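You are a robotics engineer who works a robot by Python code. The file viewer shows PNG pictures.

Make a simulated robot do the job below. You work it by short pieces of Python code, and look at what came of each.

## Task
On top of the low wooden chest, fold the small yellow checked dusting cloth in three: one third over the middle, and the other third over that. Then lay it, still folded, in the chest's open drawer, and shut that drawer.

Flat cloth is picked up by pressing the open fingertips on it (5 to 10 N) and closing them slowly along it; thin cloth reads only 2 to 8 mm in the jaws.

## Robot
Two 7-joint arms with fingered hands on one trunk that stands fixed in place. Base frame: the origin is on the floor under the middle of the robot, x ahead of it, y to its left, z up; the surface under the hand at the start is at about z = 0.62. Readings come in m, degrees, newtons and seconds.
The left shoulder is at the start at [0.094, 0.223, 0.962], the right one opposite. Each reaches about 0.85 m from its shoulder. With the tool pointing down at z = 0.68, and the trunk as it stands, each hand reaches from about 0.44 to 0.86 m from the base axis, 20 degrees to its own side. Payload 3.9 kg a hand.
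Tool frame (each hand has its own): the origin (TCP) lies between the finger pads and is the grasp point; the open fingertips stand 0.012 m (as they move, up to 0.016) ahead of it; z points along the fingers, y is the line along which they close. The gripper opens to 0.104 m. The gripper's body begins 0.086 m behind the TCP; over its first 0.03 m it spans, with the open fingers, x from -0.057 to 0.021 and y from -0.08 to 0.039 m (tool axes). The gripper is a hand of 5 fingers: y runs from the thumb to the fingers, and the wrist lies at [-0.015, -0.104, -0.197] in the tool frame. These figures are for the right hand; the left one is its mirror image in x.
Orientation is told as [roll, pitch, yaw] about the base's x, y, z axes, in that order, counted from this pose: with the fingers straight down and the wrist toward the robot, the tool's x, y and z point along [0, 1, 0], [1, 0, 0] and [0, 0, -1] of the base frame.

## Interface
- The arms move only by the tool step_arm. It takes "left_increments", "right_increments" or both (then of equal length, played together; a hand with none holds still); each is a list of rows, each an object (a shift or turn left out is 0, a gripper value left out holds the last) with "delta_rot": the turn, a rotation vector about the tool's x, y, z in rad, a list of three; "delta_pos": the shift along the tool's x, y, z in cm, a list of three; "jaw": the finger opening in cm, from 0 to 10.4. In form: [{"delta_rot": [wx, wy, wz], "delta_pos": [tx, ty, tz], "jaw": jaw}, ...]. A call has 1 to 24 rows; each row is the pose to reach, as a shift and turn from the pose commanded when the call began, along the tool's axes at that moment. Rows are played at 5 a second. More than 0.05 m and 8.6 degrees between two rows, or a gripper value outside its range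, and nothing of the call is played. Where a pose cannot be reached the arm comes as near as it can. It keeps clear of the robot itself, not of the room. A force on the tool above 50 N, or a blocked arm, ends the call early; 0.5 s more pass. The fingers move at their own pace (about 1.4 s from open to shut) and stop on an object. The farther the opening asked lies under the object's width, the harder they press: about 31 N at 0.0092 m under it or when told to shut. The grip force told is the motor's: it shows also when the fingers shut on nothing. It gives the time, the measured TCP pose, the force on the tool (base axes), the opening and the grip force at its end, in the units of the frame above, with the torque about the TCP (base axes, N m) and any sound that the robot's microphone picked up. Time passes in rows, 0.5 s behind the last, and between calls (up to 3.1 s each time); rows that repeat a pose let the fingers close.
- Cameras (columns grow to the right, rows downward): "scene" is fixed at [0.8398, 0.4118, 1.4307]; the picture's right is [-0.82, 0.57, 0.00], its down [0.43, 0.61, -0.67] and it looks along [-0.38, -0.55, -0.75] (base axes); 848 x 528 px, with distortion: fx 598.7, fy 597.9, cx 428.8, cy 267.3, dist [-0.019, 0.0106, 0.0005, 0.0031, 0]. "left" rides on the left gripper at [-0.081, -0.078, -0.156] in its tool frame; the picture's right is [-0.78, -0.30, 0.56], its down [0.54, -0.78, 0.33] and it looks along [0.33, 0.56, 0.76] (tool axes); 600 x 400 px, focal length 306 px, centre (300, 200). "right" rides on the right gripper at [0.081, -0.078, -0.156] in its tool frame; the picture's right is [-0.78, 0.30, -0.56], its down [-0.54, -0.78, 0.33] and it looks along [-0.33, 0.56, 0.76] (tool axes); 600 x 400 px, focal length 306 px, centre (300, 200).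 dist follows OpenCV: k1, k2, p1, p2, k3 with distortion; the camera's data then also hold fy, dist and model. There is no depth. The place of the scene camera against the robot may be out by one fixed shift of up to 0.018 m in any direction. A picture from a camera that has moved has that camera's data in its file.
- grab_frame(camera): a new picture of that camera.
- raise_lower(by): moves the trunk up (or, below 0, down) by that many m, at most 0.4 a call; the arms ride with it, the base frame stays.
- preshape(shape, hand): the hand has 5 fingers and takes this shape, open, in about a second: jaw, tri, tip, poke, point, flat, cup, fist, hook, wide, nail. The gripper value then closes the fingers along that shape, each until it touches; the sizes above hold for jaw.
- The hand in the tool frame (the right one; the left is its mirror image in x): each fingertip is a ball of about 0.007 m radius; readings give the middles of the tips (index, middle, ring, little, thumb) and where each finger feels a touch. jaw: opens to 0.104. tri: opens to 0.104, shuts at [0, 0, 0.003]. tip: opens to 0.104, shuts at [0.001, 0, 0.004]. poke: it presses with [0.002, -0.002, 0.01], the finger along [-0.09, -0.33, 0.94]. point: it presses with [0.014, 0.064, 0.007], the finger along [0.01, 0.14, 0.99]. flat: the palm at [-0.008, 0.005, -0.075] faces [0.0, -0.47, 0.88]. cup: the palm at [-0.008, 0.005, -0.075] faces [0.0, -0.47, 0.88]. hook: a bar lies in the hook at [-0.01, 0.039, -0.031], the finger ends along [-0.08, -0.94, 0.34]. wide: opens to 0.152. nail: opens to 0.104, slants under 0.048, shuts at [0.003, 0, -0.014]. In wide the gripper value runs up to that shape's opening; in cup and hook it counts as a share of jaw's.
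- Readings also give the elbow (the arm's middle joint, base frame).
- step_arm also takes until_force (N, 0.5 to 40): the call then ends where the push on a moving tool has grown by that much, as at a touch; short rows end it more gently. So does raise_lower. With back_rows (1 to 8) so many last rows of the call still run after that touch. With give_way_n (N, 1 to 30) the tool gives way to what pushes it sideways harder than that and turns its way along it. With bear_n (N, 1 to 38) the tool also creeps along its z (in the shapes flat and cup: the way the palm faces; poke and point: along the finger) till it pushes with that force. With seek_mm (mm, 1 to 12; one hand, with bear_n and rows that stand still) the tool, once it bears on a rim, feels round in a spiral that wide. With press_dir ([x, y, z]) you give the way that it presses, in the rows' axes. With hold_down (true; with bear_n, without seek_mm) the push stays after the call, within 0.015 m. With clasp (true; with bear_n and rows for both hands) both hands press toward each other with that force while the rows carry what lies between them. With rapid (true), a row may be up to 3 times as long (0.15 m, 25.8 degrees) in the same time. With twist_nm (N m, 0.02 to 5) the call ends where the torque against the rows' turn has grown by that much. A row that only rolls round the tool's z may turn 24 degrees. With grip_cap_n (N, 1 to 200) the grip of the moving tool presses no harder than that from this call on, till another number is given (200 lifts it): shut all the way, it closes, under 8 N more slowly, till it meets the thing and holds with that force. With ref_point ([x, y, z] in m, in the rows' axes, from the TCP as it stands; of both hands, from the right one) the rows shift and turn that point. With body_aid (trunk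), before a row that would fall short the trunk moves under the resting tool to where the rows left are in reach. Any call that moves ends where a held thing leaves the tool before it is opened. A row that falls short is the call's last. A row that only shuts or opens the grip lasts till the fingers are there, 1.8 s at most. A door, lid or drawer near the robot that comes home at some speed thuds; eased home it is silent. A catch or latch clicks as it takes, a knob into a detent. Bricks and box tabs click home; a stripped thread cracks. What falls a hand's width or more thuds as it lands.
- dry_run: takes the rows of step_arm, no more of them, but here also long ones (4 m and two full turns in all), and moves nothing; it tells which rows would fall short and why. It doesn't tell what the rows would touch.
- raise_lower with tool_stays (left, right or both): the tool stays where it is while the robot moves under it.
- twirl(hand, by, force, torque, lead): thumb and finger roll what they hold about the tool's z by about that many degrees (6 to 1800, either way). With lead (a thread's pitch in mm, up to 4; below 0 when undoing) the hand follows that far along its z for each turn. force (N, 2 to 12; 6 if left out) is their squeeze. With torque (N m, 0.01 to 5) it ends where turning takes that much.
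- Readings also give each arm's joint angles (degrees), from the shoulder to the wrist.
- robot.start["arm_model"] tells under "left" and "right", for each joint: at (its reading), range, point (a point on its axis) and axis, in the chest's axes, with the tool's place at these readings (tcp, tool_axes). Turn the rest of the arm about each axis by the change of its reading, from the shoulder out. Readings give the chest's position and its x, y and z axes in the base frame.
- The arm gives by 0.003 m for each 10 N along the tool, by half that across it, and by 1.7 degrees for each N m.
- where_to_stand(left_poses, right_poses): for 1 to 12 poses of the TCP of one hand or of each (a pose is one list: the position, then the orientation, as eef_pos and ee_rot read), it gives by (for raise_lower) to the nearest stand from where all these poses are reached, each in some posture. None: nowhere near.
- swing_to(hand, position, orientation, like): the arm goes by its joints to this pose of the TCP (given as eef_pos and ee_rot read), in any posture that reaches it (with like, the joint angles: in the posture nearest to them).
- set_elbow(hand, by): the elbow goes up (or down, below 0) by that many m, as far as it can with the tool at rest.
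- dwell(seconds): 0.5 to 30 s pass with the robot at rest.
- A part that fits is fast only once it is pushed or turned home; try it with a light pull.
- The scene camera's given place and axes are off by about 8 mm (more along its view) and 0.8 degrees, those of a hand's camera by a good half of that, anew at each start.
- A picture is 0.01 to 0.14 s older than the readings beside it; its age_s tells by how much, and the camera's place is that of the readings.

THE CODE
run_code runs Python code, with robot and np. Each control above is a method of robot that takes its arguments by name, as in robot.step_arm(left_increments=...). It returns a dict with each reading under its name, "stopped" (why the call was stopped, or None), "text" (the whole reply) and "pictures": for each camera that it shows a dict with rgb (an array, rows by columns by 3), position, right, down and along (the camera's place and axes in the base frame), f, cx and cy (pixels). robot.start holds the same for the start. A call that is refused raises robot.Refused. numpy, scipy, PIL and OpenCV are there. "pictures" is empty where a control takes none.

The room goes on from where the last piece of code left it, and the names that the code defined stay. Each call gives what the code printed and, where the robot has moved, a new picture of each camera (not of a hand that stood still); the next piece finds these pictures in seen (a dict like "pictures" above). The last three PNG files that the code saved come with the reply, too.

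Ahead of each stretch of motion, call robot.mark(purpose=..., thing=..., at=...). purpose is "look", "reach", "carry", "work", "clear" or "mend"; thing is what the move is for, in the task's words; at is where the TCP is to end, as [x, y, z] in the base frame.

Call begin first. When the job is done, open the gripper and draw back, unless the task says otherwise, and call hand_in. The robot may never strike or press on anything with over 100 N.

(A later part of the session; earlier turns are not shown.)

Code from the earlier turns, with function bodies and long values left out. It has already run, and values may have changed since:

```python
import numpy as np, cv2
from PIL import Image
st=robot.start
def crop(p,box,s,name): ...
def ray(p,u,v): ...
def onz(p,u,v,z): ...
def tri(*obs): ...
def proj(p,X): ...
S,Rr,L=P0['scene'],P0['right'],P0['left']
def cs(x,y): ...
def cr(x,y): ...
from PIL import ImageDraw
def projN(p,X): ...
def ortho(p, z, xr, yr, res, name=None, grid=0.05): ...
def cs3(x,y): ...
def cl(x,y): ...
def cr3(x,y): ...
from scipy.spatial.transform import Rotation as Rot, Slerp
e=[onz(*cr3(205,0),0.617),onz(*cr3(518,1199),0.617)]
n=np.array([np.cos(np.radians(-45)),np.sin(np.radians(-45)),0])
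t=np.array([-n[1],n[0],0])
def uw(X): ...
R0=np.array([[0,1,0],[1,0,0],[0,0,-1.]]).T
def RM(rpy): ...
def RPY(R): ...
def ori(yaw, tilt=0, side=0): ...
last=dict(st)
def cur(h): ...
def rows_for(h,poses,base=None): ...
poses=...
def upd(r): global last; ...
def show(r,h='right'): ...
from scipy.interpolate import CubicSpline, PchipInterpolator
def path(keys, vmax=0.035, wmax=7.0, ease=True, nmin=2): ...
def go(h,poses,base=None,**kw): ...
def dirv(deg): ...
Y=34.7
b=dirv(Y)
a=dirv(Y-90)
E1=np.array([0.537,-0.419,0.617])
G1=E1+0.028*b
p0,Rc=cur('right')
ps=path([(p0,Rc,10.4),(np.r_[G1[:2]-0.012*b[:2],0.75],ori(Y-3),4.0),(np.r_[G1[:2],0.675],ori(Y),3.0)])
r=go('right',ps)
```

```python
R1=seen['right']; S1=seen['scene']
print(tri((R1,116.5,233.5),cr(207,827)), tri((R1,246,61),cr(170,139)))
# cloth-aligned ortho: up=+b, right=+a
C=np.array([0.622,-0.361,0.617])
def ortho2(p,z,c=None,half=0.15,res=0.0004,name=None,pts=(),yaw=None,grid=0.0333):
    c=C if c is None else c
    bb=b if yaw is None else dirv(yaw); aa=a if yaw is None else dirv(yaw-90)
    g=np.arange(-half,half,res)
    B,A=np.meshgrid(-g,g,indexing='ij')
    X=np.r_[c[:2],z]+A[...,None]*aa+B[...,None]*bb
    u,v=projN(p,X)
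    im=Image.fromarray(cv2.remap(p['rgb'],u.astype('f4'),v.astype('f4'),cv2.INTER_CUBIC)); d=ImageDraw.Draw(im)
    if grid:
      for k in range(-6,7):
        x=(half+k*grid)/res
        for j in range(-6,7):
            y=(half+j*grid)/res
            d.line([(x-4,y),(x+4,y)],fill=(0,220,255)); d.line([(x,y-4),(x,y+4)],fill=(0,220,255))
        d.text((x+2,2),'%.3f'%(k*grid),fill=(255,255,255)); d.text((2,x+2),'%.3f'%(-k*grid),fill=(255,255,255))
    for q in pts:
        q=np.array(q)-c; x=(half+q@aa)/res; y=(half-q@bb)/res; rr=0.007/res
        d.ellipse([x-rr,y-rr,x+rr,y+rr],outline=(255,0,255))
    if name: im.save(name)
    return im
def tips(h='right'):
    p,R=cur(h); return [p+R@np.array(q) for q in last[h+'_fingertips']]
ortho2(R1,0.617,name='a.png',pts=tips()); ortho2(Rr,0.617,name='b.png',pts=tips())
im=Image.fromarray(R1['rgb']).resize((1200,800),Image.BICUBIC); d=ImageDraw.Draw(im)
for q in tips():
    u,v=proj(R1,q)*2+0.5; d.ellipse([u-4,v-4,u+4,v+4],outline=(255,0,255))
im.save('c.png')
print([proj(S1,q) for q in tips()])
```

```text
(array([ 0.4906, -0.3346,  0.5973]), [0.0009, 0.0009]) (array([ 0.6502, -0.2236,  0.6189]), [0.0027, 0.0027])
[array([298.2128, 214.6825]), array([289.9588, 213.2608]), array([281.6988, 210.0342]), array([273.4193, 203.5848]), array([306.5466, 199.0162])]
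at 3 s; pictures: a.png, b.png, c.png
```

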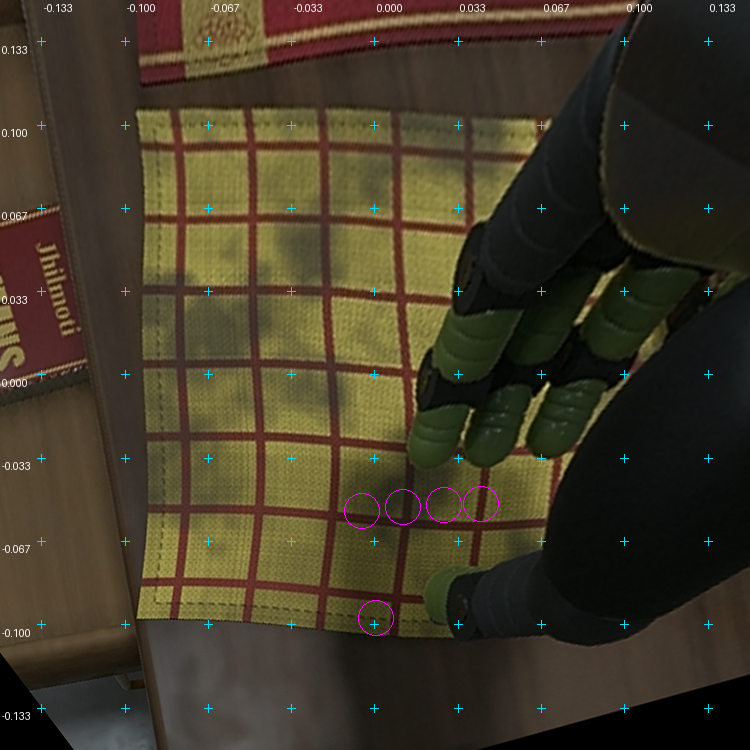

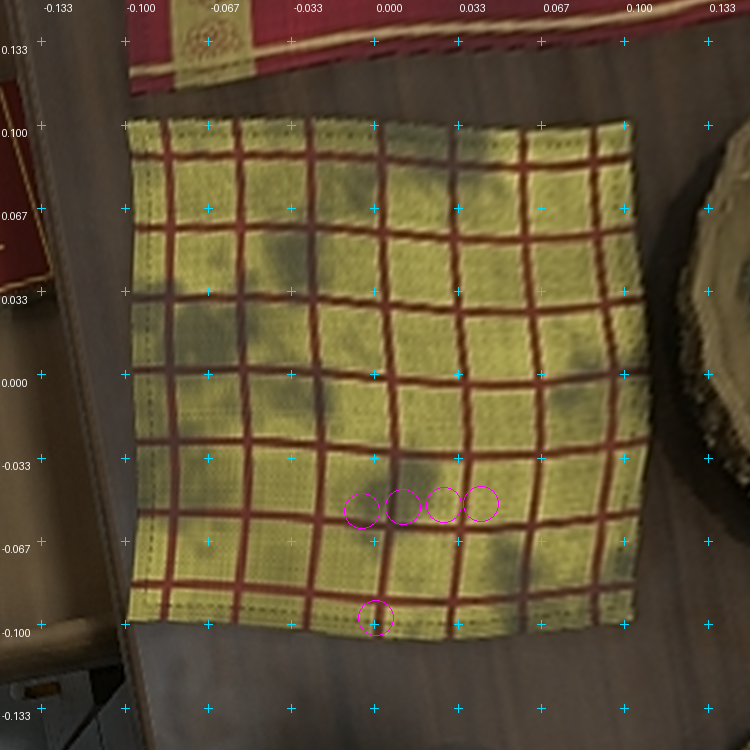

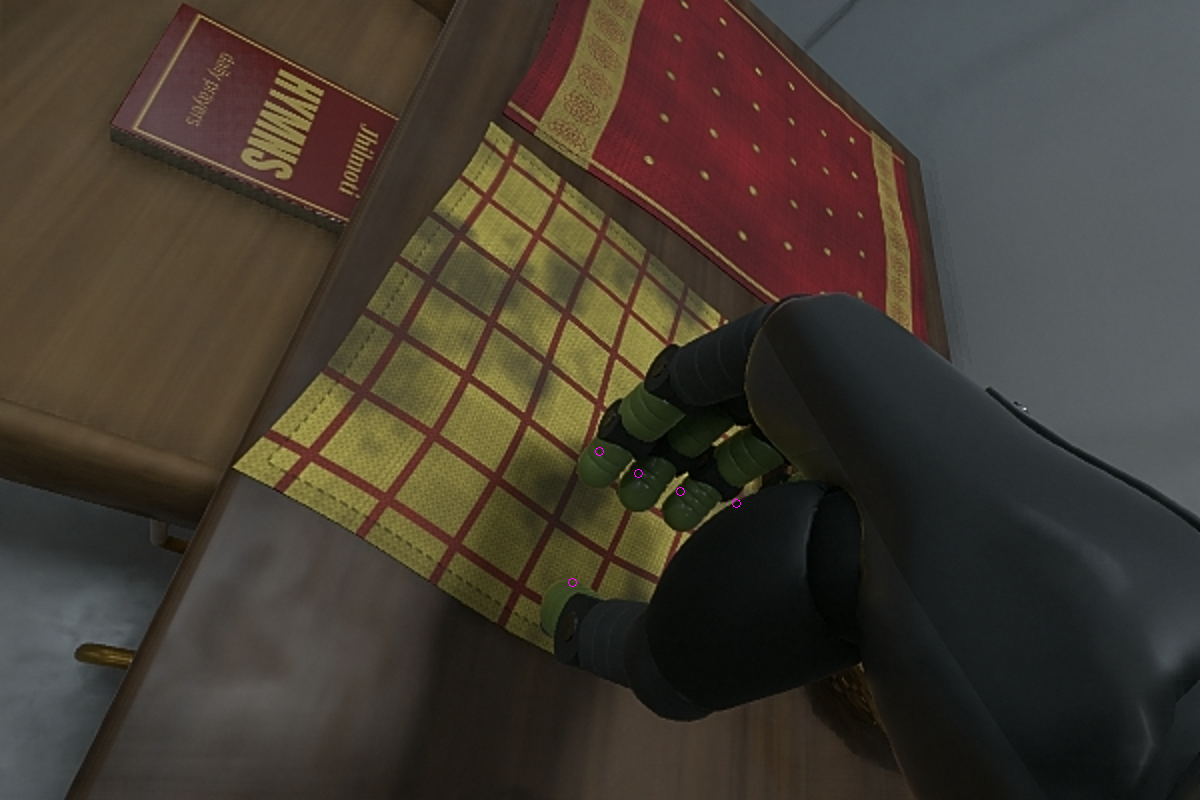

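```python
def marked(p,box,s,pts,name,rad=0.007):
    im=Image.fromarray(p['rgb']).crop(box); im=im.resize((im.width*s,im.height*s),Image.BICUBIC)
    im=Image.fromarray((255*(np.asarray(im)/255.)**0.7).astype('u1')); d=ImageDraw.Draw(im)
    for q in pts:
        u,v=(proj(p,q)+0.5-np.array(box[:2]))*s; rr=rad*p['f']/((np.array(q)-p['position'])@p['along'])*s
        d.ellipse([u-rr,v-rr,u+rr,v+rr],outline=(255,0,255))
    im.save(name)
marked(S1,(255,160,335,230),12,tips(),'a.png')
marked(R1,(250,190,400,340),6,tips(),'b.png')
marked(S1,(345,290,475,400),8,tips('left'),'c.png')
```

```text
at 3 s; pictures: a.png, b.png, c.png
```

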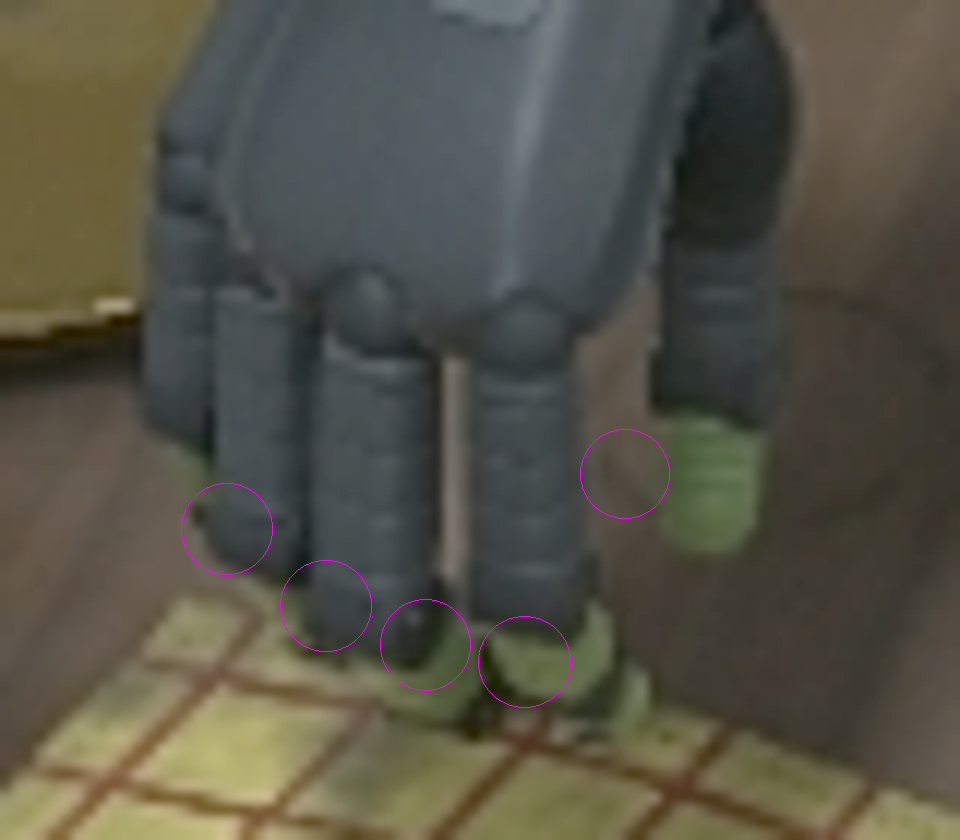

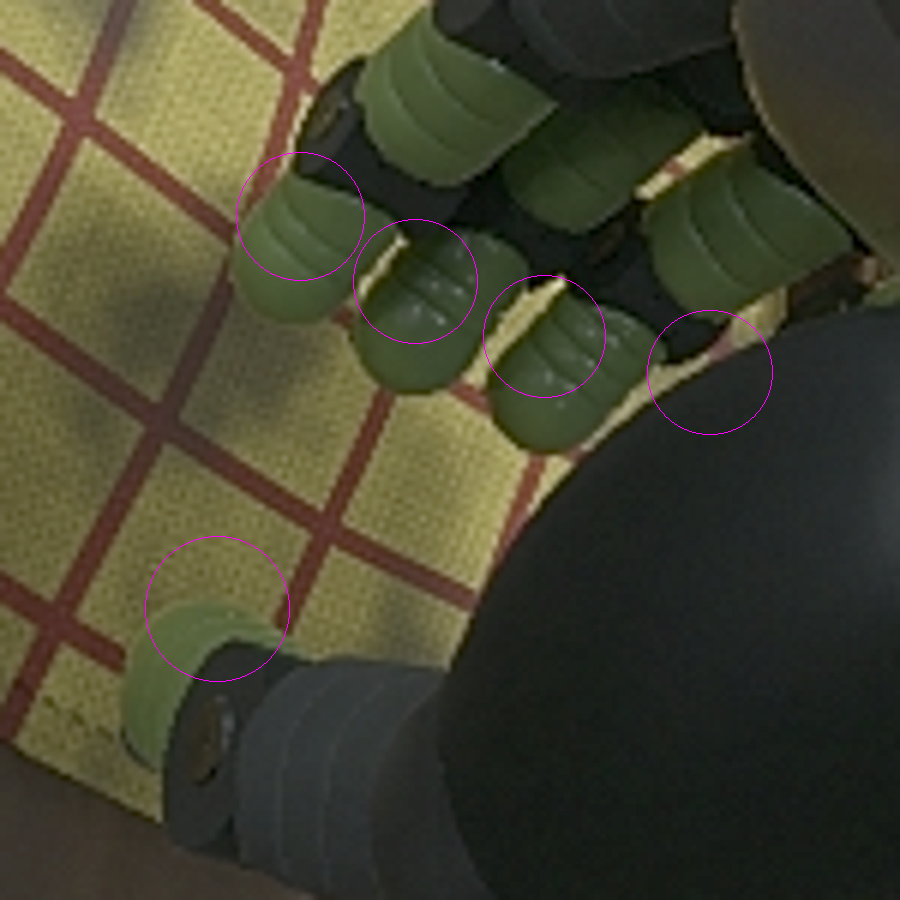

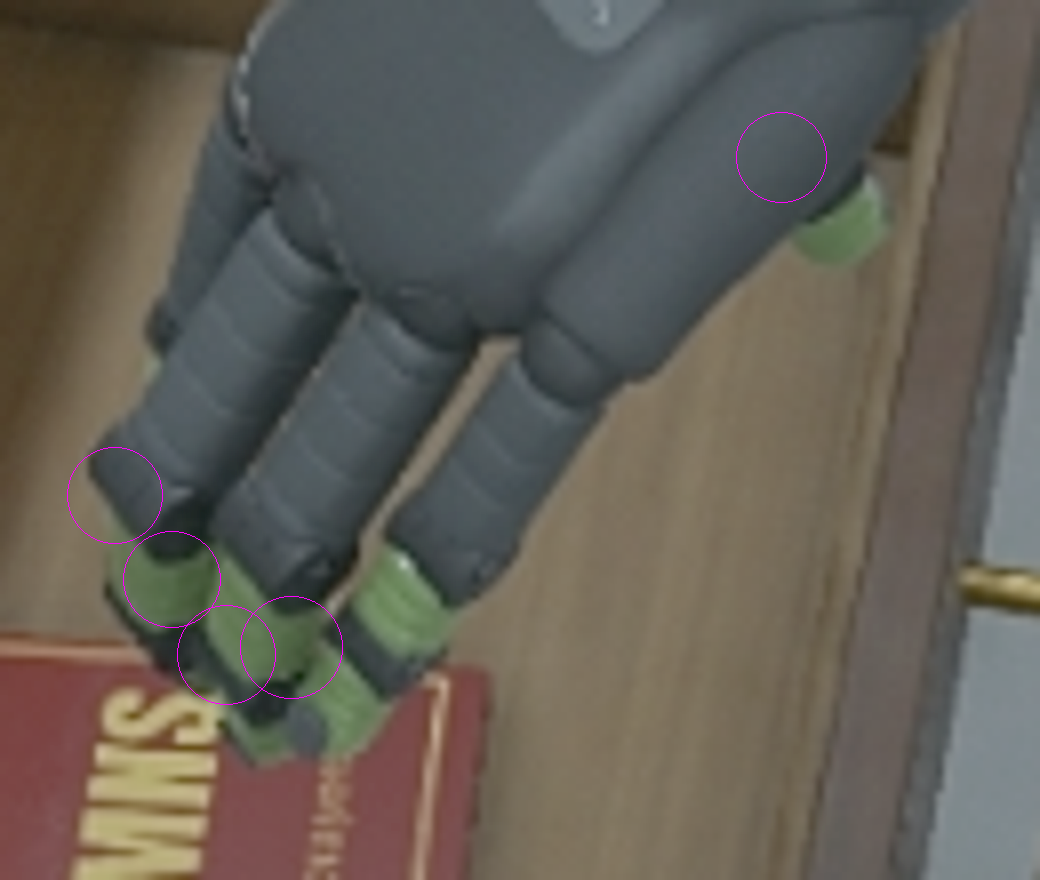

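```python
from scipy.optimize import least_squares
from scipy.ndimage import gaussian_filter, uniform_filter1d
def crossings(p,z,init,half=0.15,res=0.0004):
    im=np.asarray(ortho2(p,z,grid=0)).astype(float)
    red=gaussian_filter((im[...,0]-im[...,1])/(im[...,0]+im[...,1]+5),1.2)
    H=uniform_filter1d(red,41,axis=1); V=uniform_filter1d(red,41,axis=0)
    out={}
    for k,(x,y) in init.items():
        for _ in range(3):
            x=int(round(x));y=int(round(y))
            def pk(pr):
                pr=pr-np.median(pr); pr=np.clip(pr-0.4*pr.max(),0,None); return (pr*np.arange(-15,16)).sum()/pr.sum()
            x,y=x+pk(V[y,x-15:x+16]),y+pk(H[y-15:y+16,x])
        X=np.r_[C[:2],z]+(x*res-half)*a+(half-y*res)*b
        out[k]=proj(p,X)
    return out
xs=[170,243,317,388,460,533,603]; ys=[160,232,303,376,449,522,593]
cR0=crossings(Rr,0.617,{(i,j):(xs[i],ys[j]) for i in range(7) for j in range(7)})
def re(p,dx,dy,keys):
    o={}
    for k in keys:
        X=onz(Rr,*cR0[k],0.617)-C; o[k]=((0.15+X@a)/0.0004+dx,(0.15-X@b)/0.0004+dy)
    return crossings(p,0.617,o)
cR1=re(R1,11,-7,[(i,j) for i in range(3) for j in range(7)]+[(3,0),(3,1),(3,2),(3,5),(3,6)])
cS=re(S,-20,-12,list(cR0))
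def corr(p,x):
    q=dict(p); M=np.array([p['right'],p['down'],p['along']],float).T
    q['position']=np.array(p['position'])+M@x[:3]; M2=M@Rot.from_rotvec(x[3:]).as_matrix()
    q['right'],q['down'],q['along']=M2.T; return q
tr=tips('right'); tl=tips('left')
def px(box,s,x,y): return np.array([box[0]+x/s-0.5,box[1]+y/s-0.5])
fobs=[('R',R1,tr[0],px((250,190),6,296,258),1.0),('R',R1,tr[1],px((250,190),6,413,333),1.0),('R',R1,tr[2],px((250,190),6,547,393),1.0),('R',R1,tr[4],px((250,190),6,195,690),2.0),
 ('S',S1,tr[4],px((255,160),12,710,508),0.7),('S',S1,tr[0],px((255,160),12,605,700),1.0),('S',S1,tl[4],px((345,290),8,838,222),1.0),('S',S1,tl[0],px((345,290),8,335,708),1.5)]
keys=list(cR0)
def resid(x):
    xS,xR,z=x[:6],x[6:12],x[12]; r=[]
    Sc,R0c,R1c=corr(S,xS),corr(Rr,xR),corr(R1,xR)
    for k in keys:
        X=onz(R0c,*cR0[k],z)
        r+=list((proj(Sc,X)-cS[k])/1.5)
        if k in cR1: r+=list((proj(R1c,X)-cR1[k])/2.0)
    for c,p,X,uv,s in fobs: r+=list((proj(corr(p,xS if c=='S' else xR),X)-uv)/s)
    r+=list(xS[:3]/0.011)+list(xS[3:]/0.01)+list(xR[:3]/0.003)+list(xR[3:]/0.006)+[(z-0.62)/0.01]
    return np.array(r)
sol=least_squares(resid,np.r_[np.zeros(12),0.62],x_scale=0.01,loss='soft_l1')
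print(sol.x, np.round(resid(sol.x)[-29:],1), np.sqrt(np.mean(resid(sol.x)[:-29]**2)))
xS,xR,zt=sol.x[:6],sol.x[6:12],sol.x[12]
ortho2(corr(R1,xR),zt,name='a.png',pts=tips()); ortho2(corr(S,xS),zt,name='b.png',pts=tips())
```

```text
[-0.0084 -0.0142  0.0004 -0.0055 -0.0027 -0.0105  0.0001 -0.0033  0.007
  0.0073  0.0036  0.0026  0.6221] [ -0.5   1.5  -0.   -0.1  -0.2  -0.7   1.1  -0.7  -0.7   0.2  -0.1  -0.1
   0.8   0.3 -13.2 -12.4  -0.8  -1.3   0.   -0.6  -0.3  -1.1   0.   -1.1
   2.3   1.2   0.6   0.4   0.2] 0.08713803204743496
at 3 s; pictures: a.png, b.png
```

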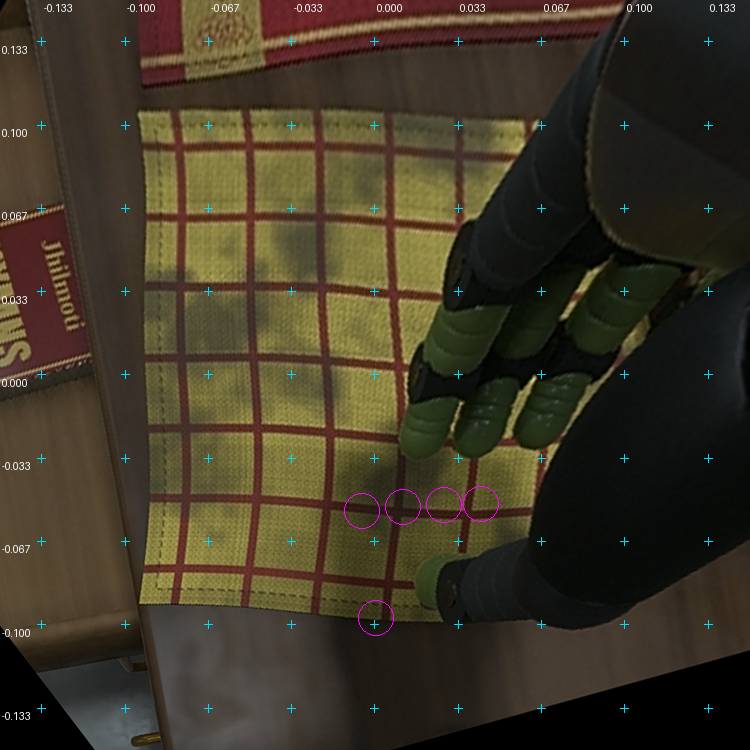

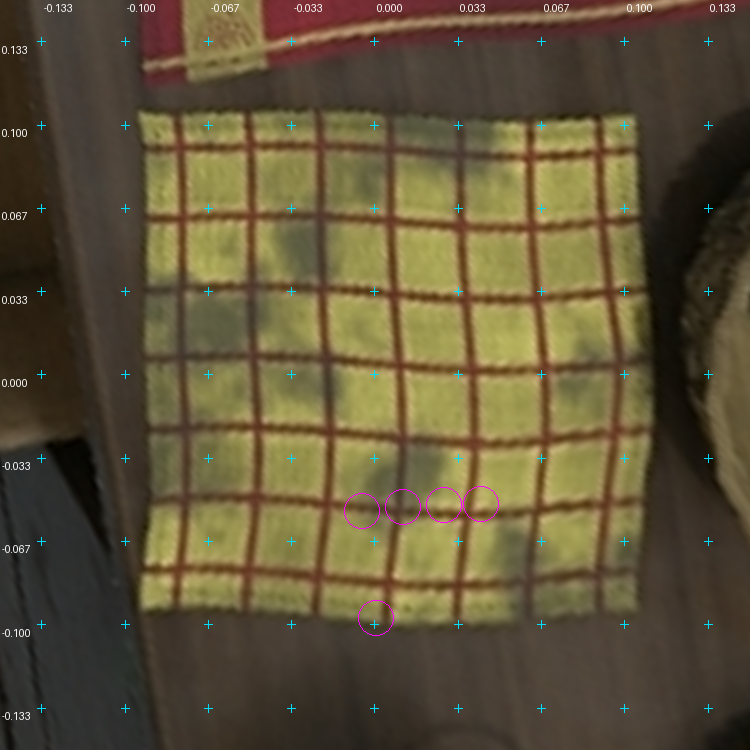

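```python
def W(aa,bb,z): return np.r_[(C+aa*a+bb*b)[:2],z]
def AB(X): X=np.array(X); return np.array([(X-C)@a,(X-C)@b,X[2]])
Rg=ori(Y,1.3)
robot.mark(purpose='reach',thing='yellow checked dusting cloth',at=W(0.005,-0.071,0.631).tolist())
ps=[(W(0.002,-0.073,0.665),ori(Y,0.6),3.0),(W(0.004,-0.0715,0.652),Rg,3.0),(W(0.005,-0.071,0.642),Rg,3.0)]+[(W(0.005,-0.071,z),Rg,3.0) for z in np.arange(0.638,0.619,-0.003)]
r=go('right',ps,until_force=4); show(r); print(AB(r['right_eef_pos']))
```

```text
t 6.0 stopped stopped in row 8 (right hand): the force on the tool changed by as much as was asked; the commanded pose now lies on the row's line, as far along as the tool got
   right_eef_pos [0.567, -0.4041, 0.6338]
   right_ee_rot [0.2, -1.1, 34.6]
   right_wrist_force [0.3, -1.0, 0.6]
   right_wrist_torque [-0.05, -0.02, -0.03]
   right_grip_width 0.0301
   right_finger_force 0.0
   right_shape jaw
   right_fingertips [[0.0055, 0.0208, 0.0034], [-0.0111, 0.0223, 0.0039], [-0.0273, 0.0232, 0.0002], [-0.042, 0.0237, -0.0117], [-0.0001, -0.0223, 0.0027]]
   right_joint angles [-53.1, 113.1, 37.9, 87.6, 133.1, -23.9, -46.6]
   right joints allow a turn about the tool's z of [30.0, -60.0]
   trunk travel left (down, up) [-0.1, 0.291]
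   chest position [0.0587, -0.0008, 0.9724]
   stopped in row 8 (right hand) the force on the tool changed by as much as was asked; the commanded pose now lies on the row's line, as far along as the tool got
[ 0.0041 -0.0698  0.6338]
at 6 s; pictures: scene, right
```

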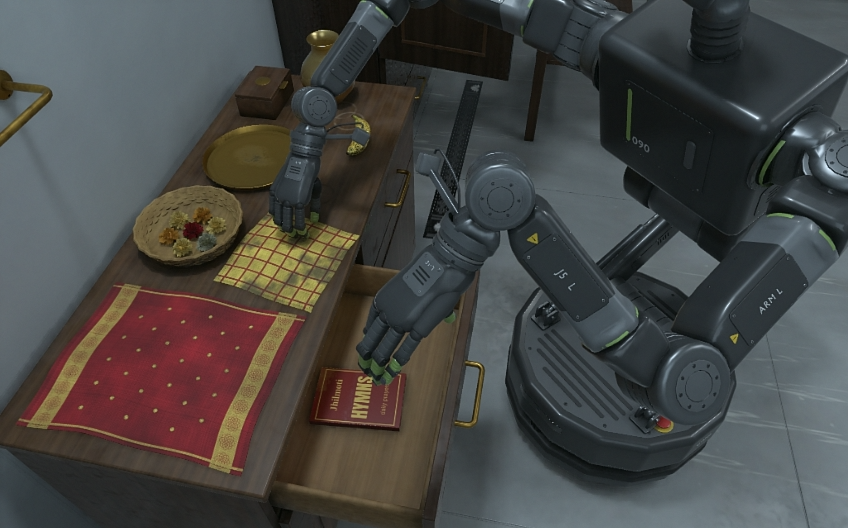

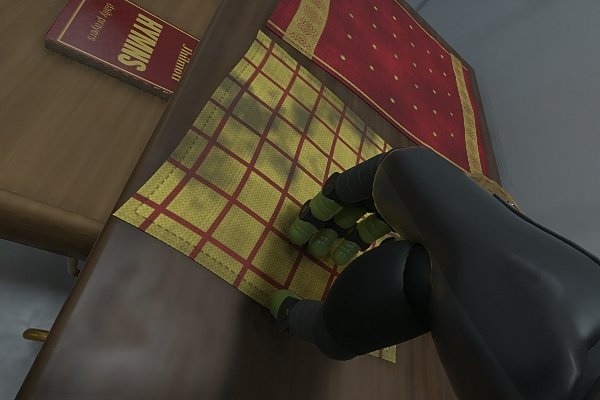

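```python
robot.mark(purpose='work',thing='yellow checked dusting cloth',at=W(0.005,-0.071,0.632).tolist())
rows=[{'jaw':3.0}]*3+[{'jaw':float(j)} for j in (2.6,2.2,1.8,1.4,1.0,0.6,0.2,0,0,0)]
r=upd(robot.step_arm(right_increments=rows,bear_n=7)); show(r); print(AB(r['right_eef_pos']))
def views(box=(190,180,400,340)):
    s=robot.grab_frame(camera='scene')['pictures']['scene']; h=robot.grab_frame(camera='right')['pictures']['right']
    def g(im): return Image.fromarray((255*(np.asarray(im)/255.)**0.8).astype('u1'))
    im=Image.fromarray(s['rgb']).crop(box); g(im.resize((im.width*5,im.height*5),Image.BICUBIC)).save('a.png')
    im=Image.fromarray(h['rgb']).crop((60,20,460,400)); g(im.resize((im.width*3,im.height*3),Image.BICUBIC)).save('b.png')
    return corr(s,xS),corr(h,xR)
Sc,Hc=views()
```

```text
t 10.6 stopped stopped in row 13 (right hand): the held thing left the tool; the commanded pose is now the measured one
   right_eef_pos [0.5674, -0.4044, 0.6299]
   right_ee_rot [0.2, -1.7, 34.8]
   right_wrist_force [0.0, -0.8, 1.3]
   right_mean force [0.03, 0.37, 5.92]
   right_wrist_torque [-0.03, -0.03, -0.03]
   right_grip_width 0.0005
   right_finger_force 30.6
   right_shape jaw
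   right_fingertips [[0.0072, 0.0009, 0.0011], [-0.0109, 0.0033, 0.0005], [-0.027, 0.0026, 0.0], [-0.0428, 0.004, -0.0114], [0.0005, 0.0109, -0.0047]]
   right_joint angles [-55.0, 112.7, 39.6, 87.1, 134.1, -23.7, -48.4]
   right joints allow a turn about the tool's z of [30.0, -60.0]
   trunk travel left (down, up) [-0.1, 0.291]
   chest position [0.0588, -0.0009, 0.9724]
   stopped in row 13 (right hand) the held thing left the tool; the commanded pose is now the measured one
[ 0.0046 -0.0696  0.6299]
at 11 s; pictures: scene, right, a.png, b.png
```

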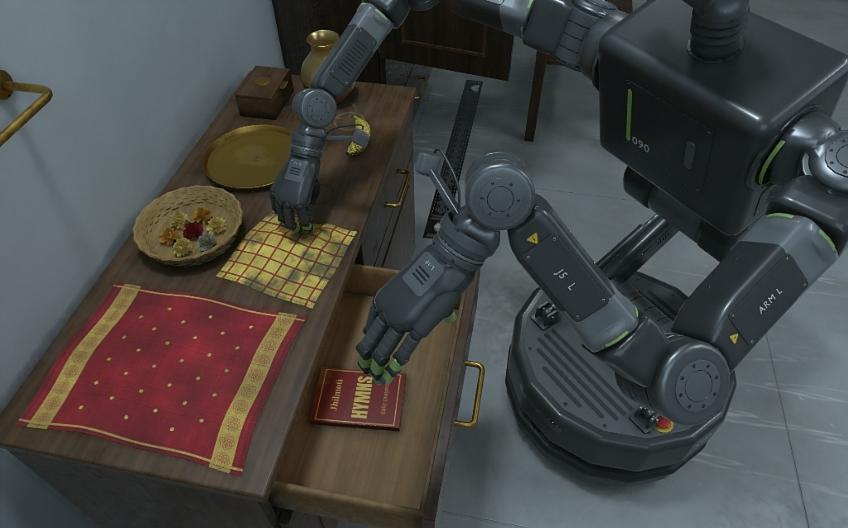

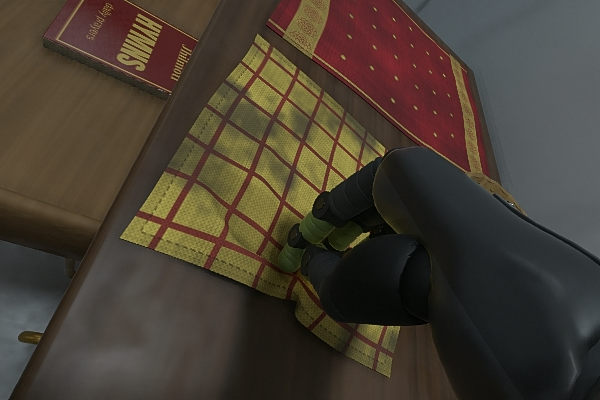

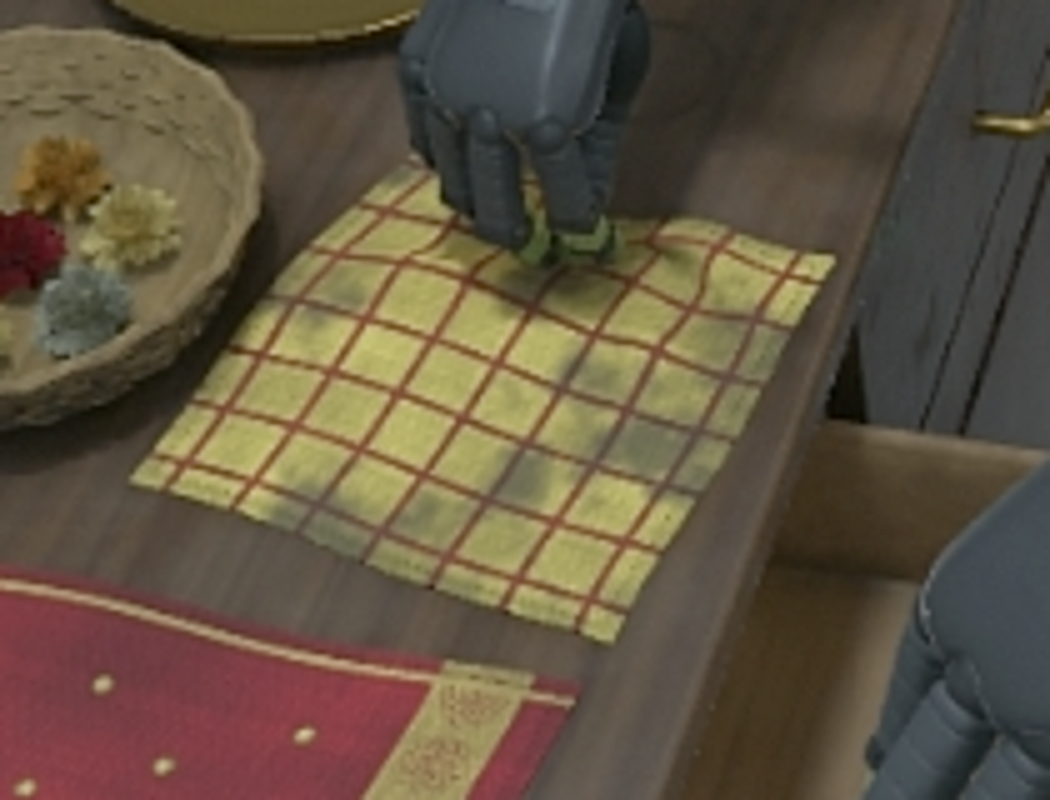

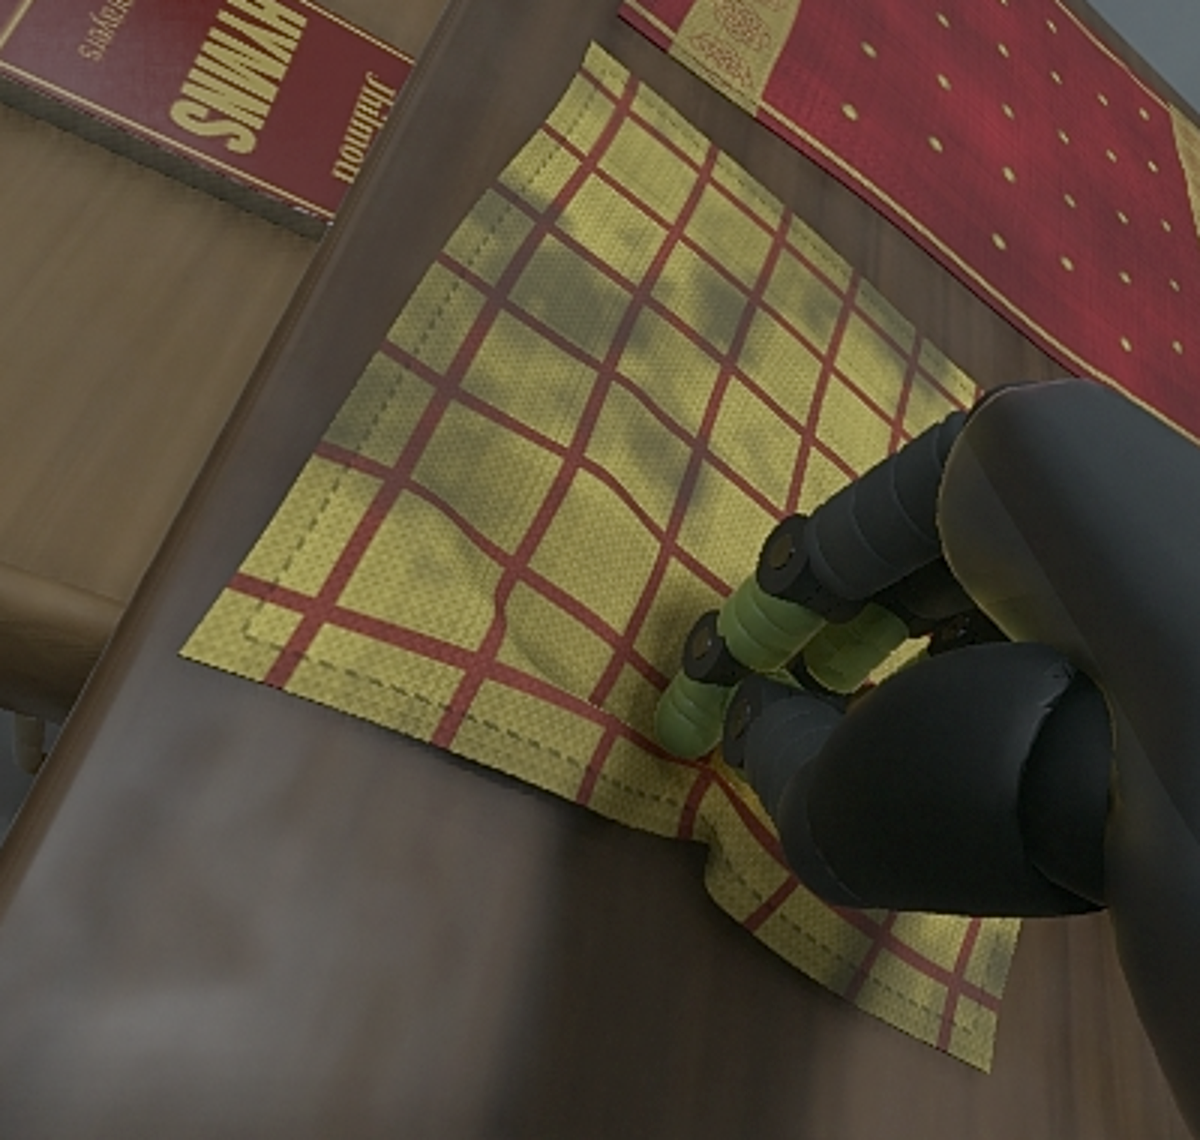

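```python
print(r['text'])
marked(Hc,(230,190,400,350),6,tips(),'a.png')
marked(Sc,(260,195,340,255),12,tips(),'b.png')
ortho2(Sc,0.622,name='c.png',pts=tips())
```

```text
t: 10.6
left_eef_pos: [0.6219, 0.0477, 0.8425]
left_ee_rot: [0.1, 0.0, 0.0]
left_wrist_force: [0.6, 0.0, -0.6]
left_mean force: [0.18, 0.02, 0.2]
left_wrist_torque: [-0.02, -0.01, 0.03]
left_grip_width: 0.1037
left_finger_force: 0.1
left_shape: jaw
left_fingertips: [[-0.0064, 0.0585, 0.003], [0.0106, 0.0591, 0.0035], [0.0284, 0.0604, -0.0006], [0.0431, 0.0573, -0.0191], [-0.0003, -0.0583, 0.0024]]
left_joint angles: [83.2, 8.8, -40.7, 94.5, 26.4, -110.3, 44.3]
left_elbow: [0.3991, 0.2584, 0.8425]
right_eef_pos: [0.5674, -0.4044, 0.6299]
right_ee_rot: [0.2, -1.7, 34.8]
right_wrist_force: [0.0, -0.8, 1.3]
right_mean force: [0.03, 0.37, 5.92]
right_wrist_torque: [-0.03, -0.03, -0.03]
right_grip_width: 0.0005
right_finger_force: 30.6
right_shape: jaw
right_fingertips: [[0.0072, 0.0009, 0.0011], [-0.0109, 0.0033, 0.0005], [-0.027, 0.0026, 0.0], [-0.0428, 0.004, -0.0114], [0.0005, 0.0109, -0.0047]]
right_joint angles: [-55.0, 112.7, 39.6, 87.1, 134.1, -23.7, -48.4]
right_elbow: [0.2279, -0.52, 0.9922]
right joints allow a turn about the tool's z of: [30.0, -60.0]
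trunk travel left (down, up): [-0.1, 0.291]
chest position: [0.0588, -0.0009, 0.9724]
chest axes: [[0.9544, 0.0005, -0.2986], [0.0001, 1.0, 0.0018], [0.2986, -0.0018, 0.9544]]
stopped in row 13 (right hand): the held thing left the tool; the commanded pose is now the measured one
at 11 s; pictures: a.png, b.png, c.png
```

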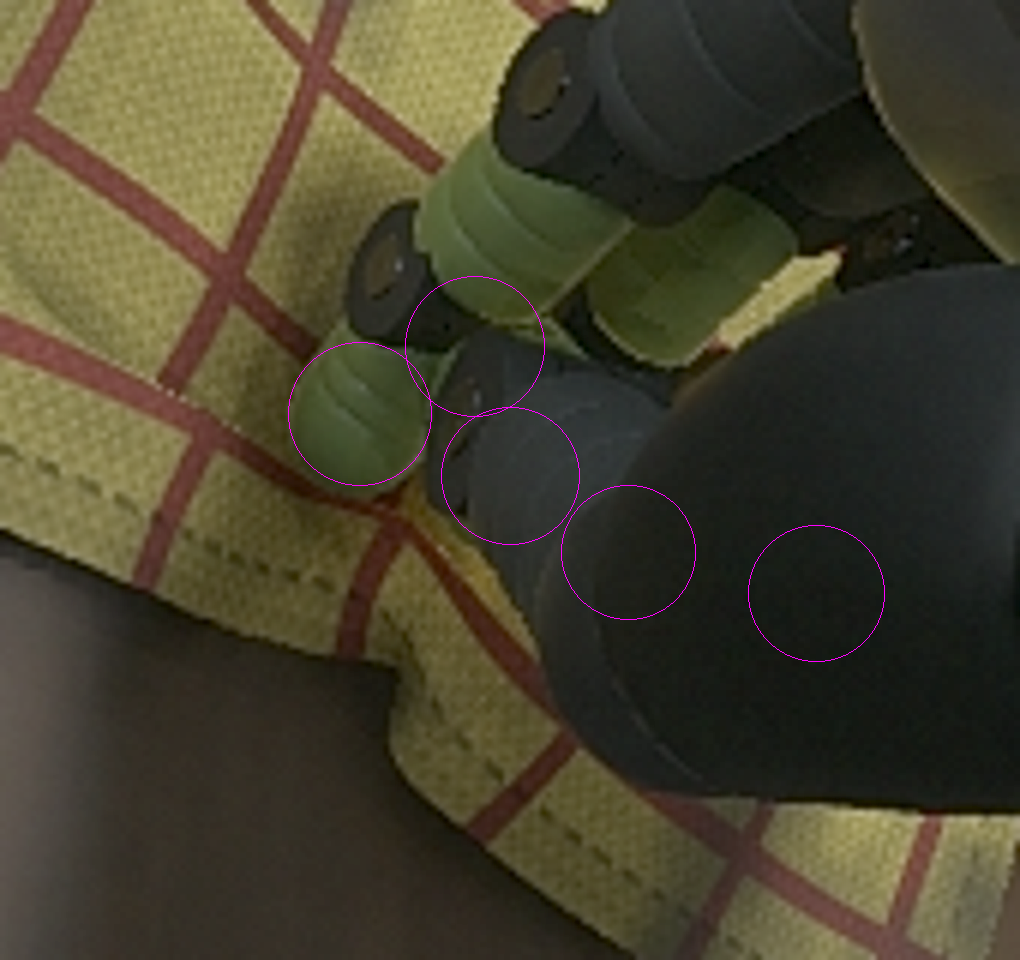

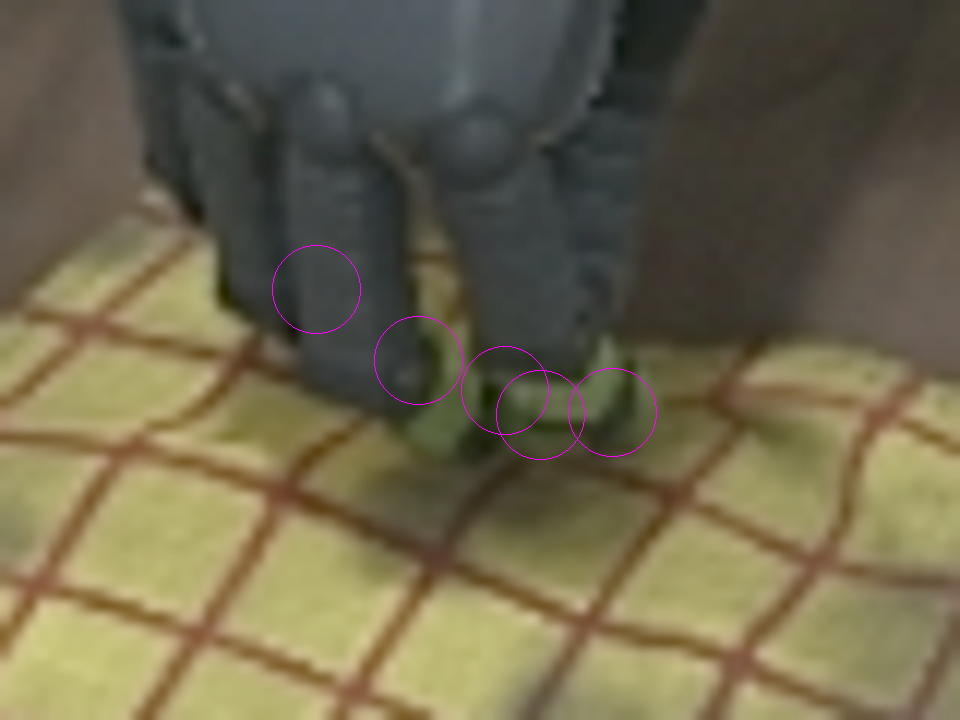

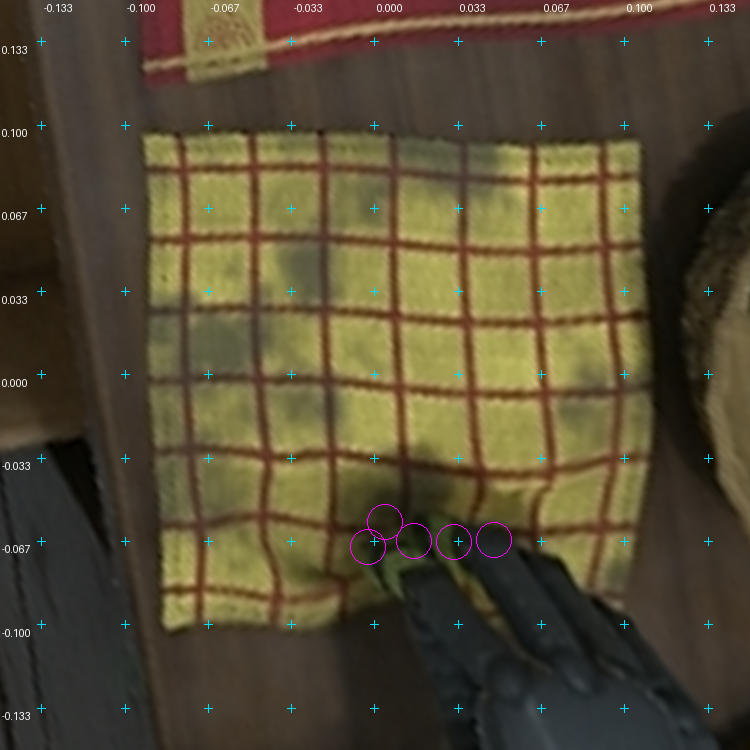

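```python
robot.mark(purpose='work',thing='yellow checked dusting cloth',at=W(0.005,-0.066,0.65).tolist())
ps=[(W(0.005,-0.0695,0.635),Rg),(W(0.005,-0.068,0.643),Rg),(W(0.005,-0.066,0.65),Rg)]
r=go('right',ps); show(r); print(AB(r['right_eef_pos']))
Sc,Hc=views()
```

```text
t 11.6 stopped None
   right_eef_pos [0.569, -0.4021, 0.6497]
   right_ee_rot [0.0, -1.2, 34.8]
   right_wrist_force [0.4, -0.9, -0.3]
   right_wrist_torque [0.02, 0.0, 0.0]
   right_grip_width 0.0
   right_finger_force 30.9
   right_shape jaw
   right_fingertips [[0.0072, 0.0009, 0.0011], [-0.0111, 0.0029, 0.0022], [-0.027, 0.0026, 0.0], [-0.0418, 0.0055, -0.0118], [0.0005, 0.0109, -0.0047]]
   right_joint angles [-50.3, 113.0, 37.3, 88.1, 131.6, -25.6, -44.6]
   right joints allow a turn about the tool's z of [30.0, -80.0]
   trunk travel left (down, up) [-0.1, 0.291]
   chest position [0.0588, -0.0008, 0.9725]
[ 0.0036 -0.067   0.6497]
at 12 s; pictures: scene, right, a.png, b.png
```

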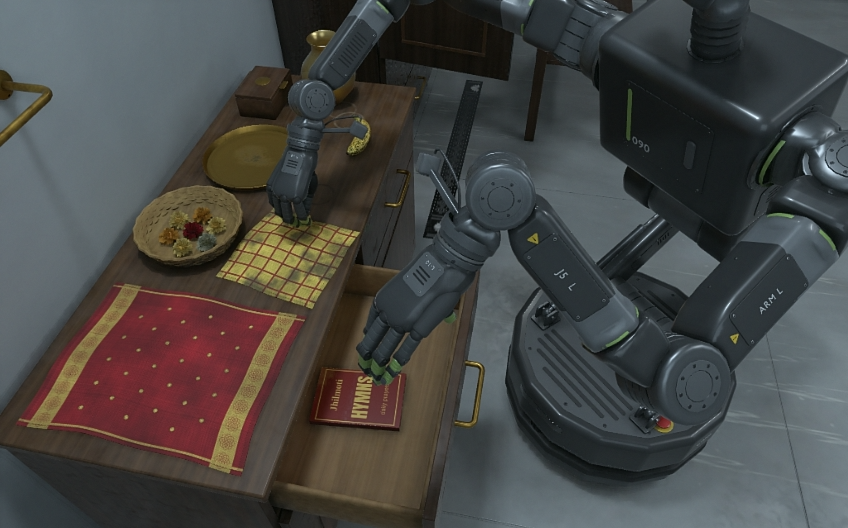

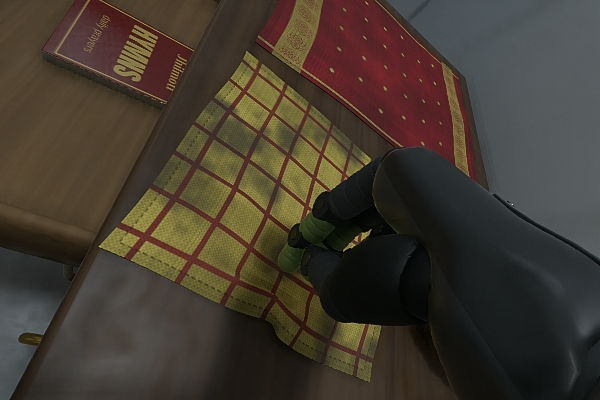

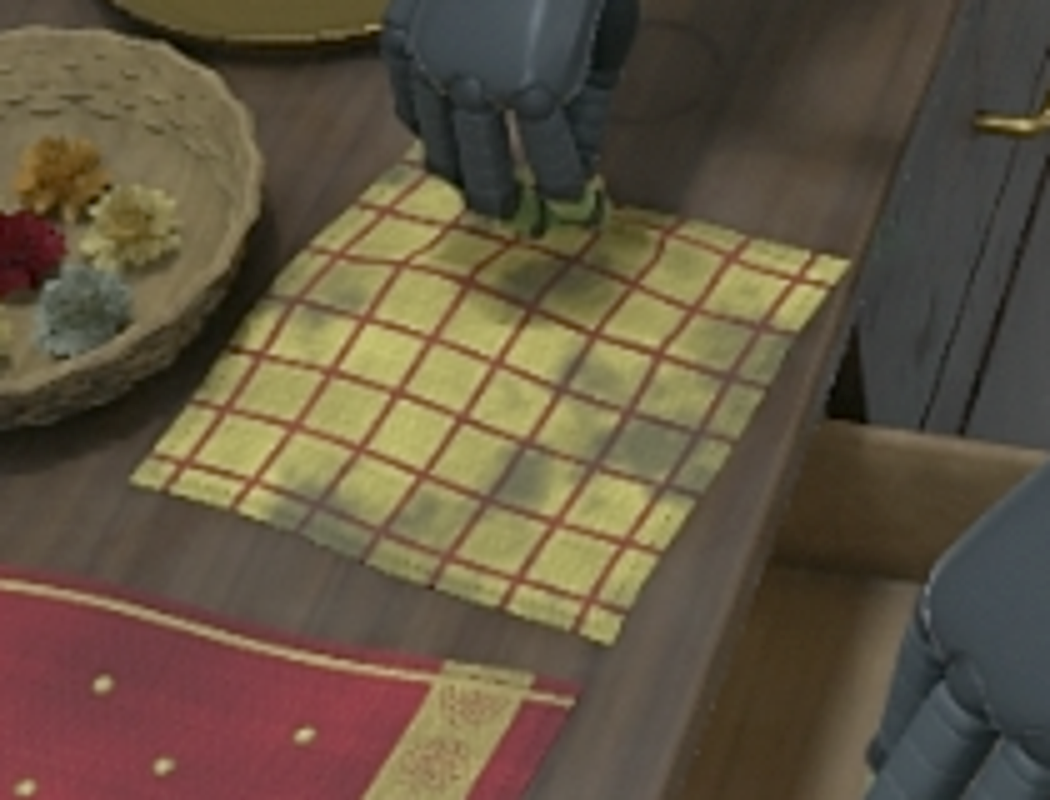

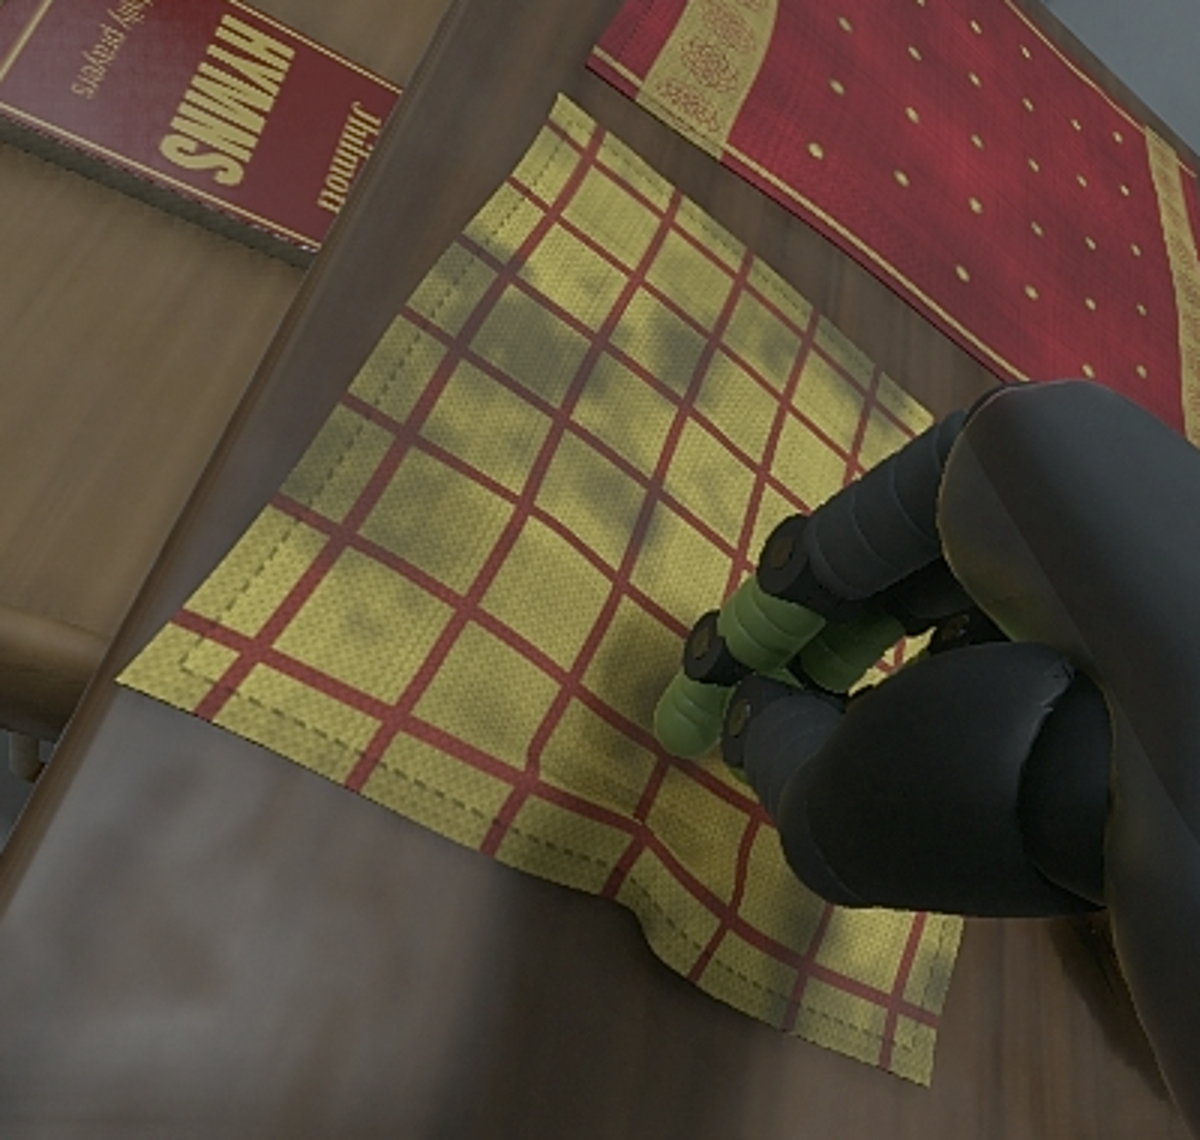

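```python
ortho2(Hc,0.622,name='a.png',pts=tips()); ortho2(Sc,0.622,name='b.png',pts=tips())
marked(Hc,(200,220,400,400),6,tips(),'c.png')
```

```text
at 12 s; pictures: a.png, b.png, c.png
```

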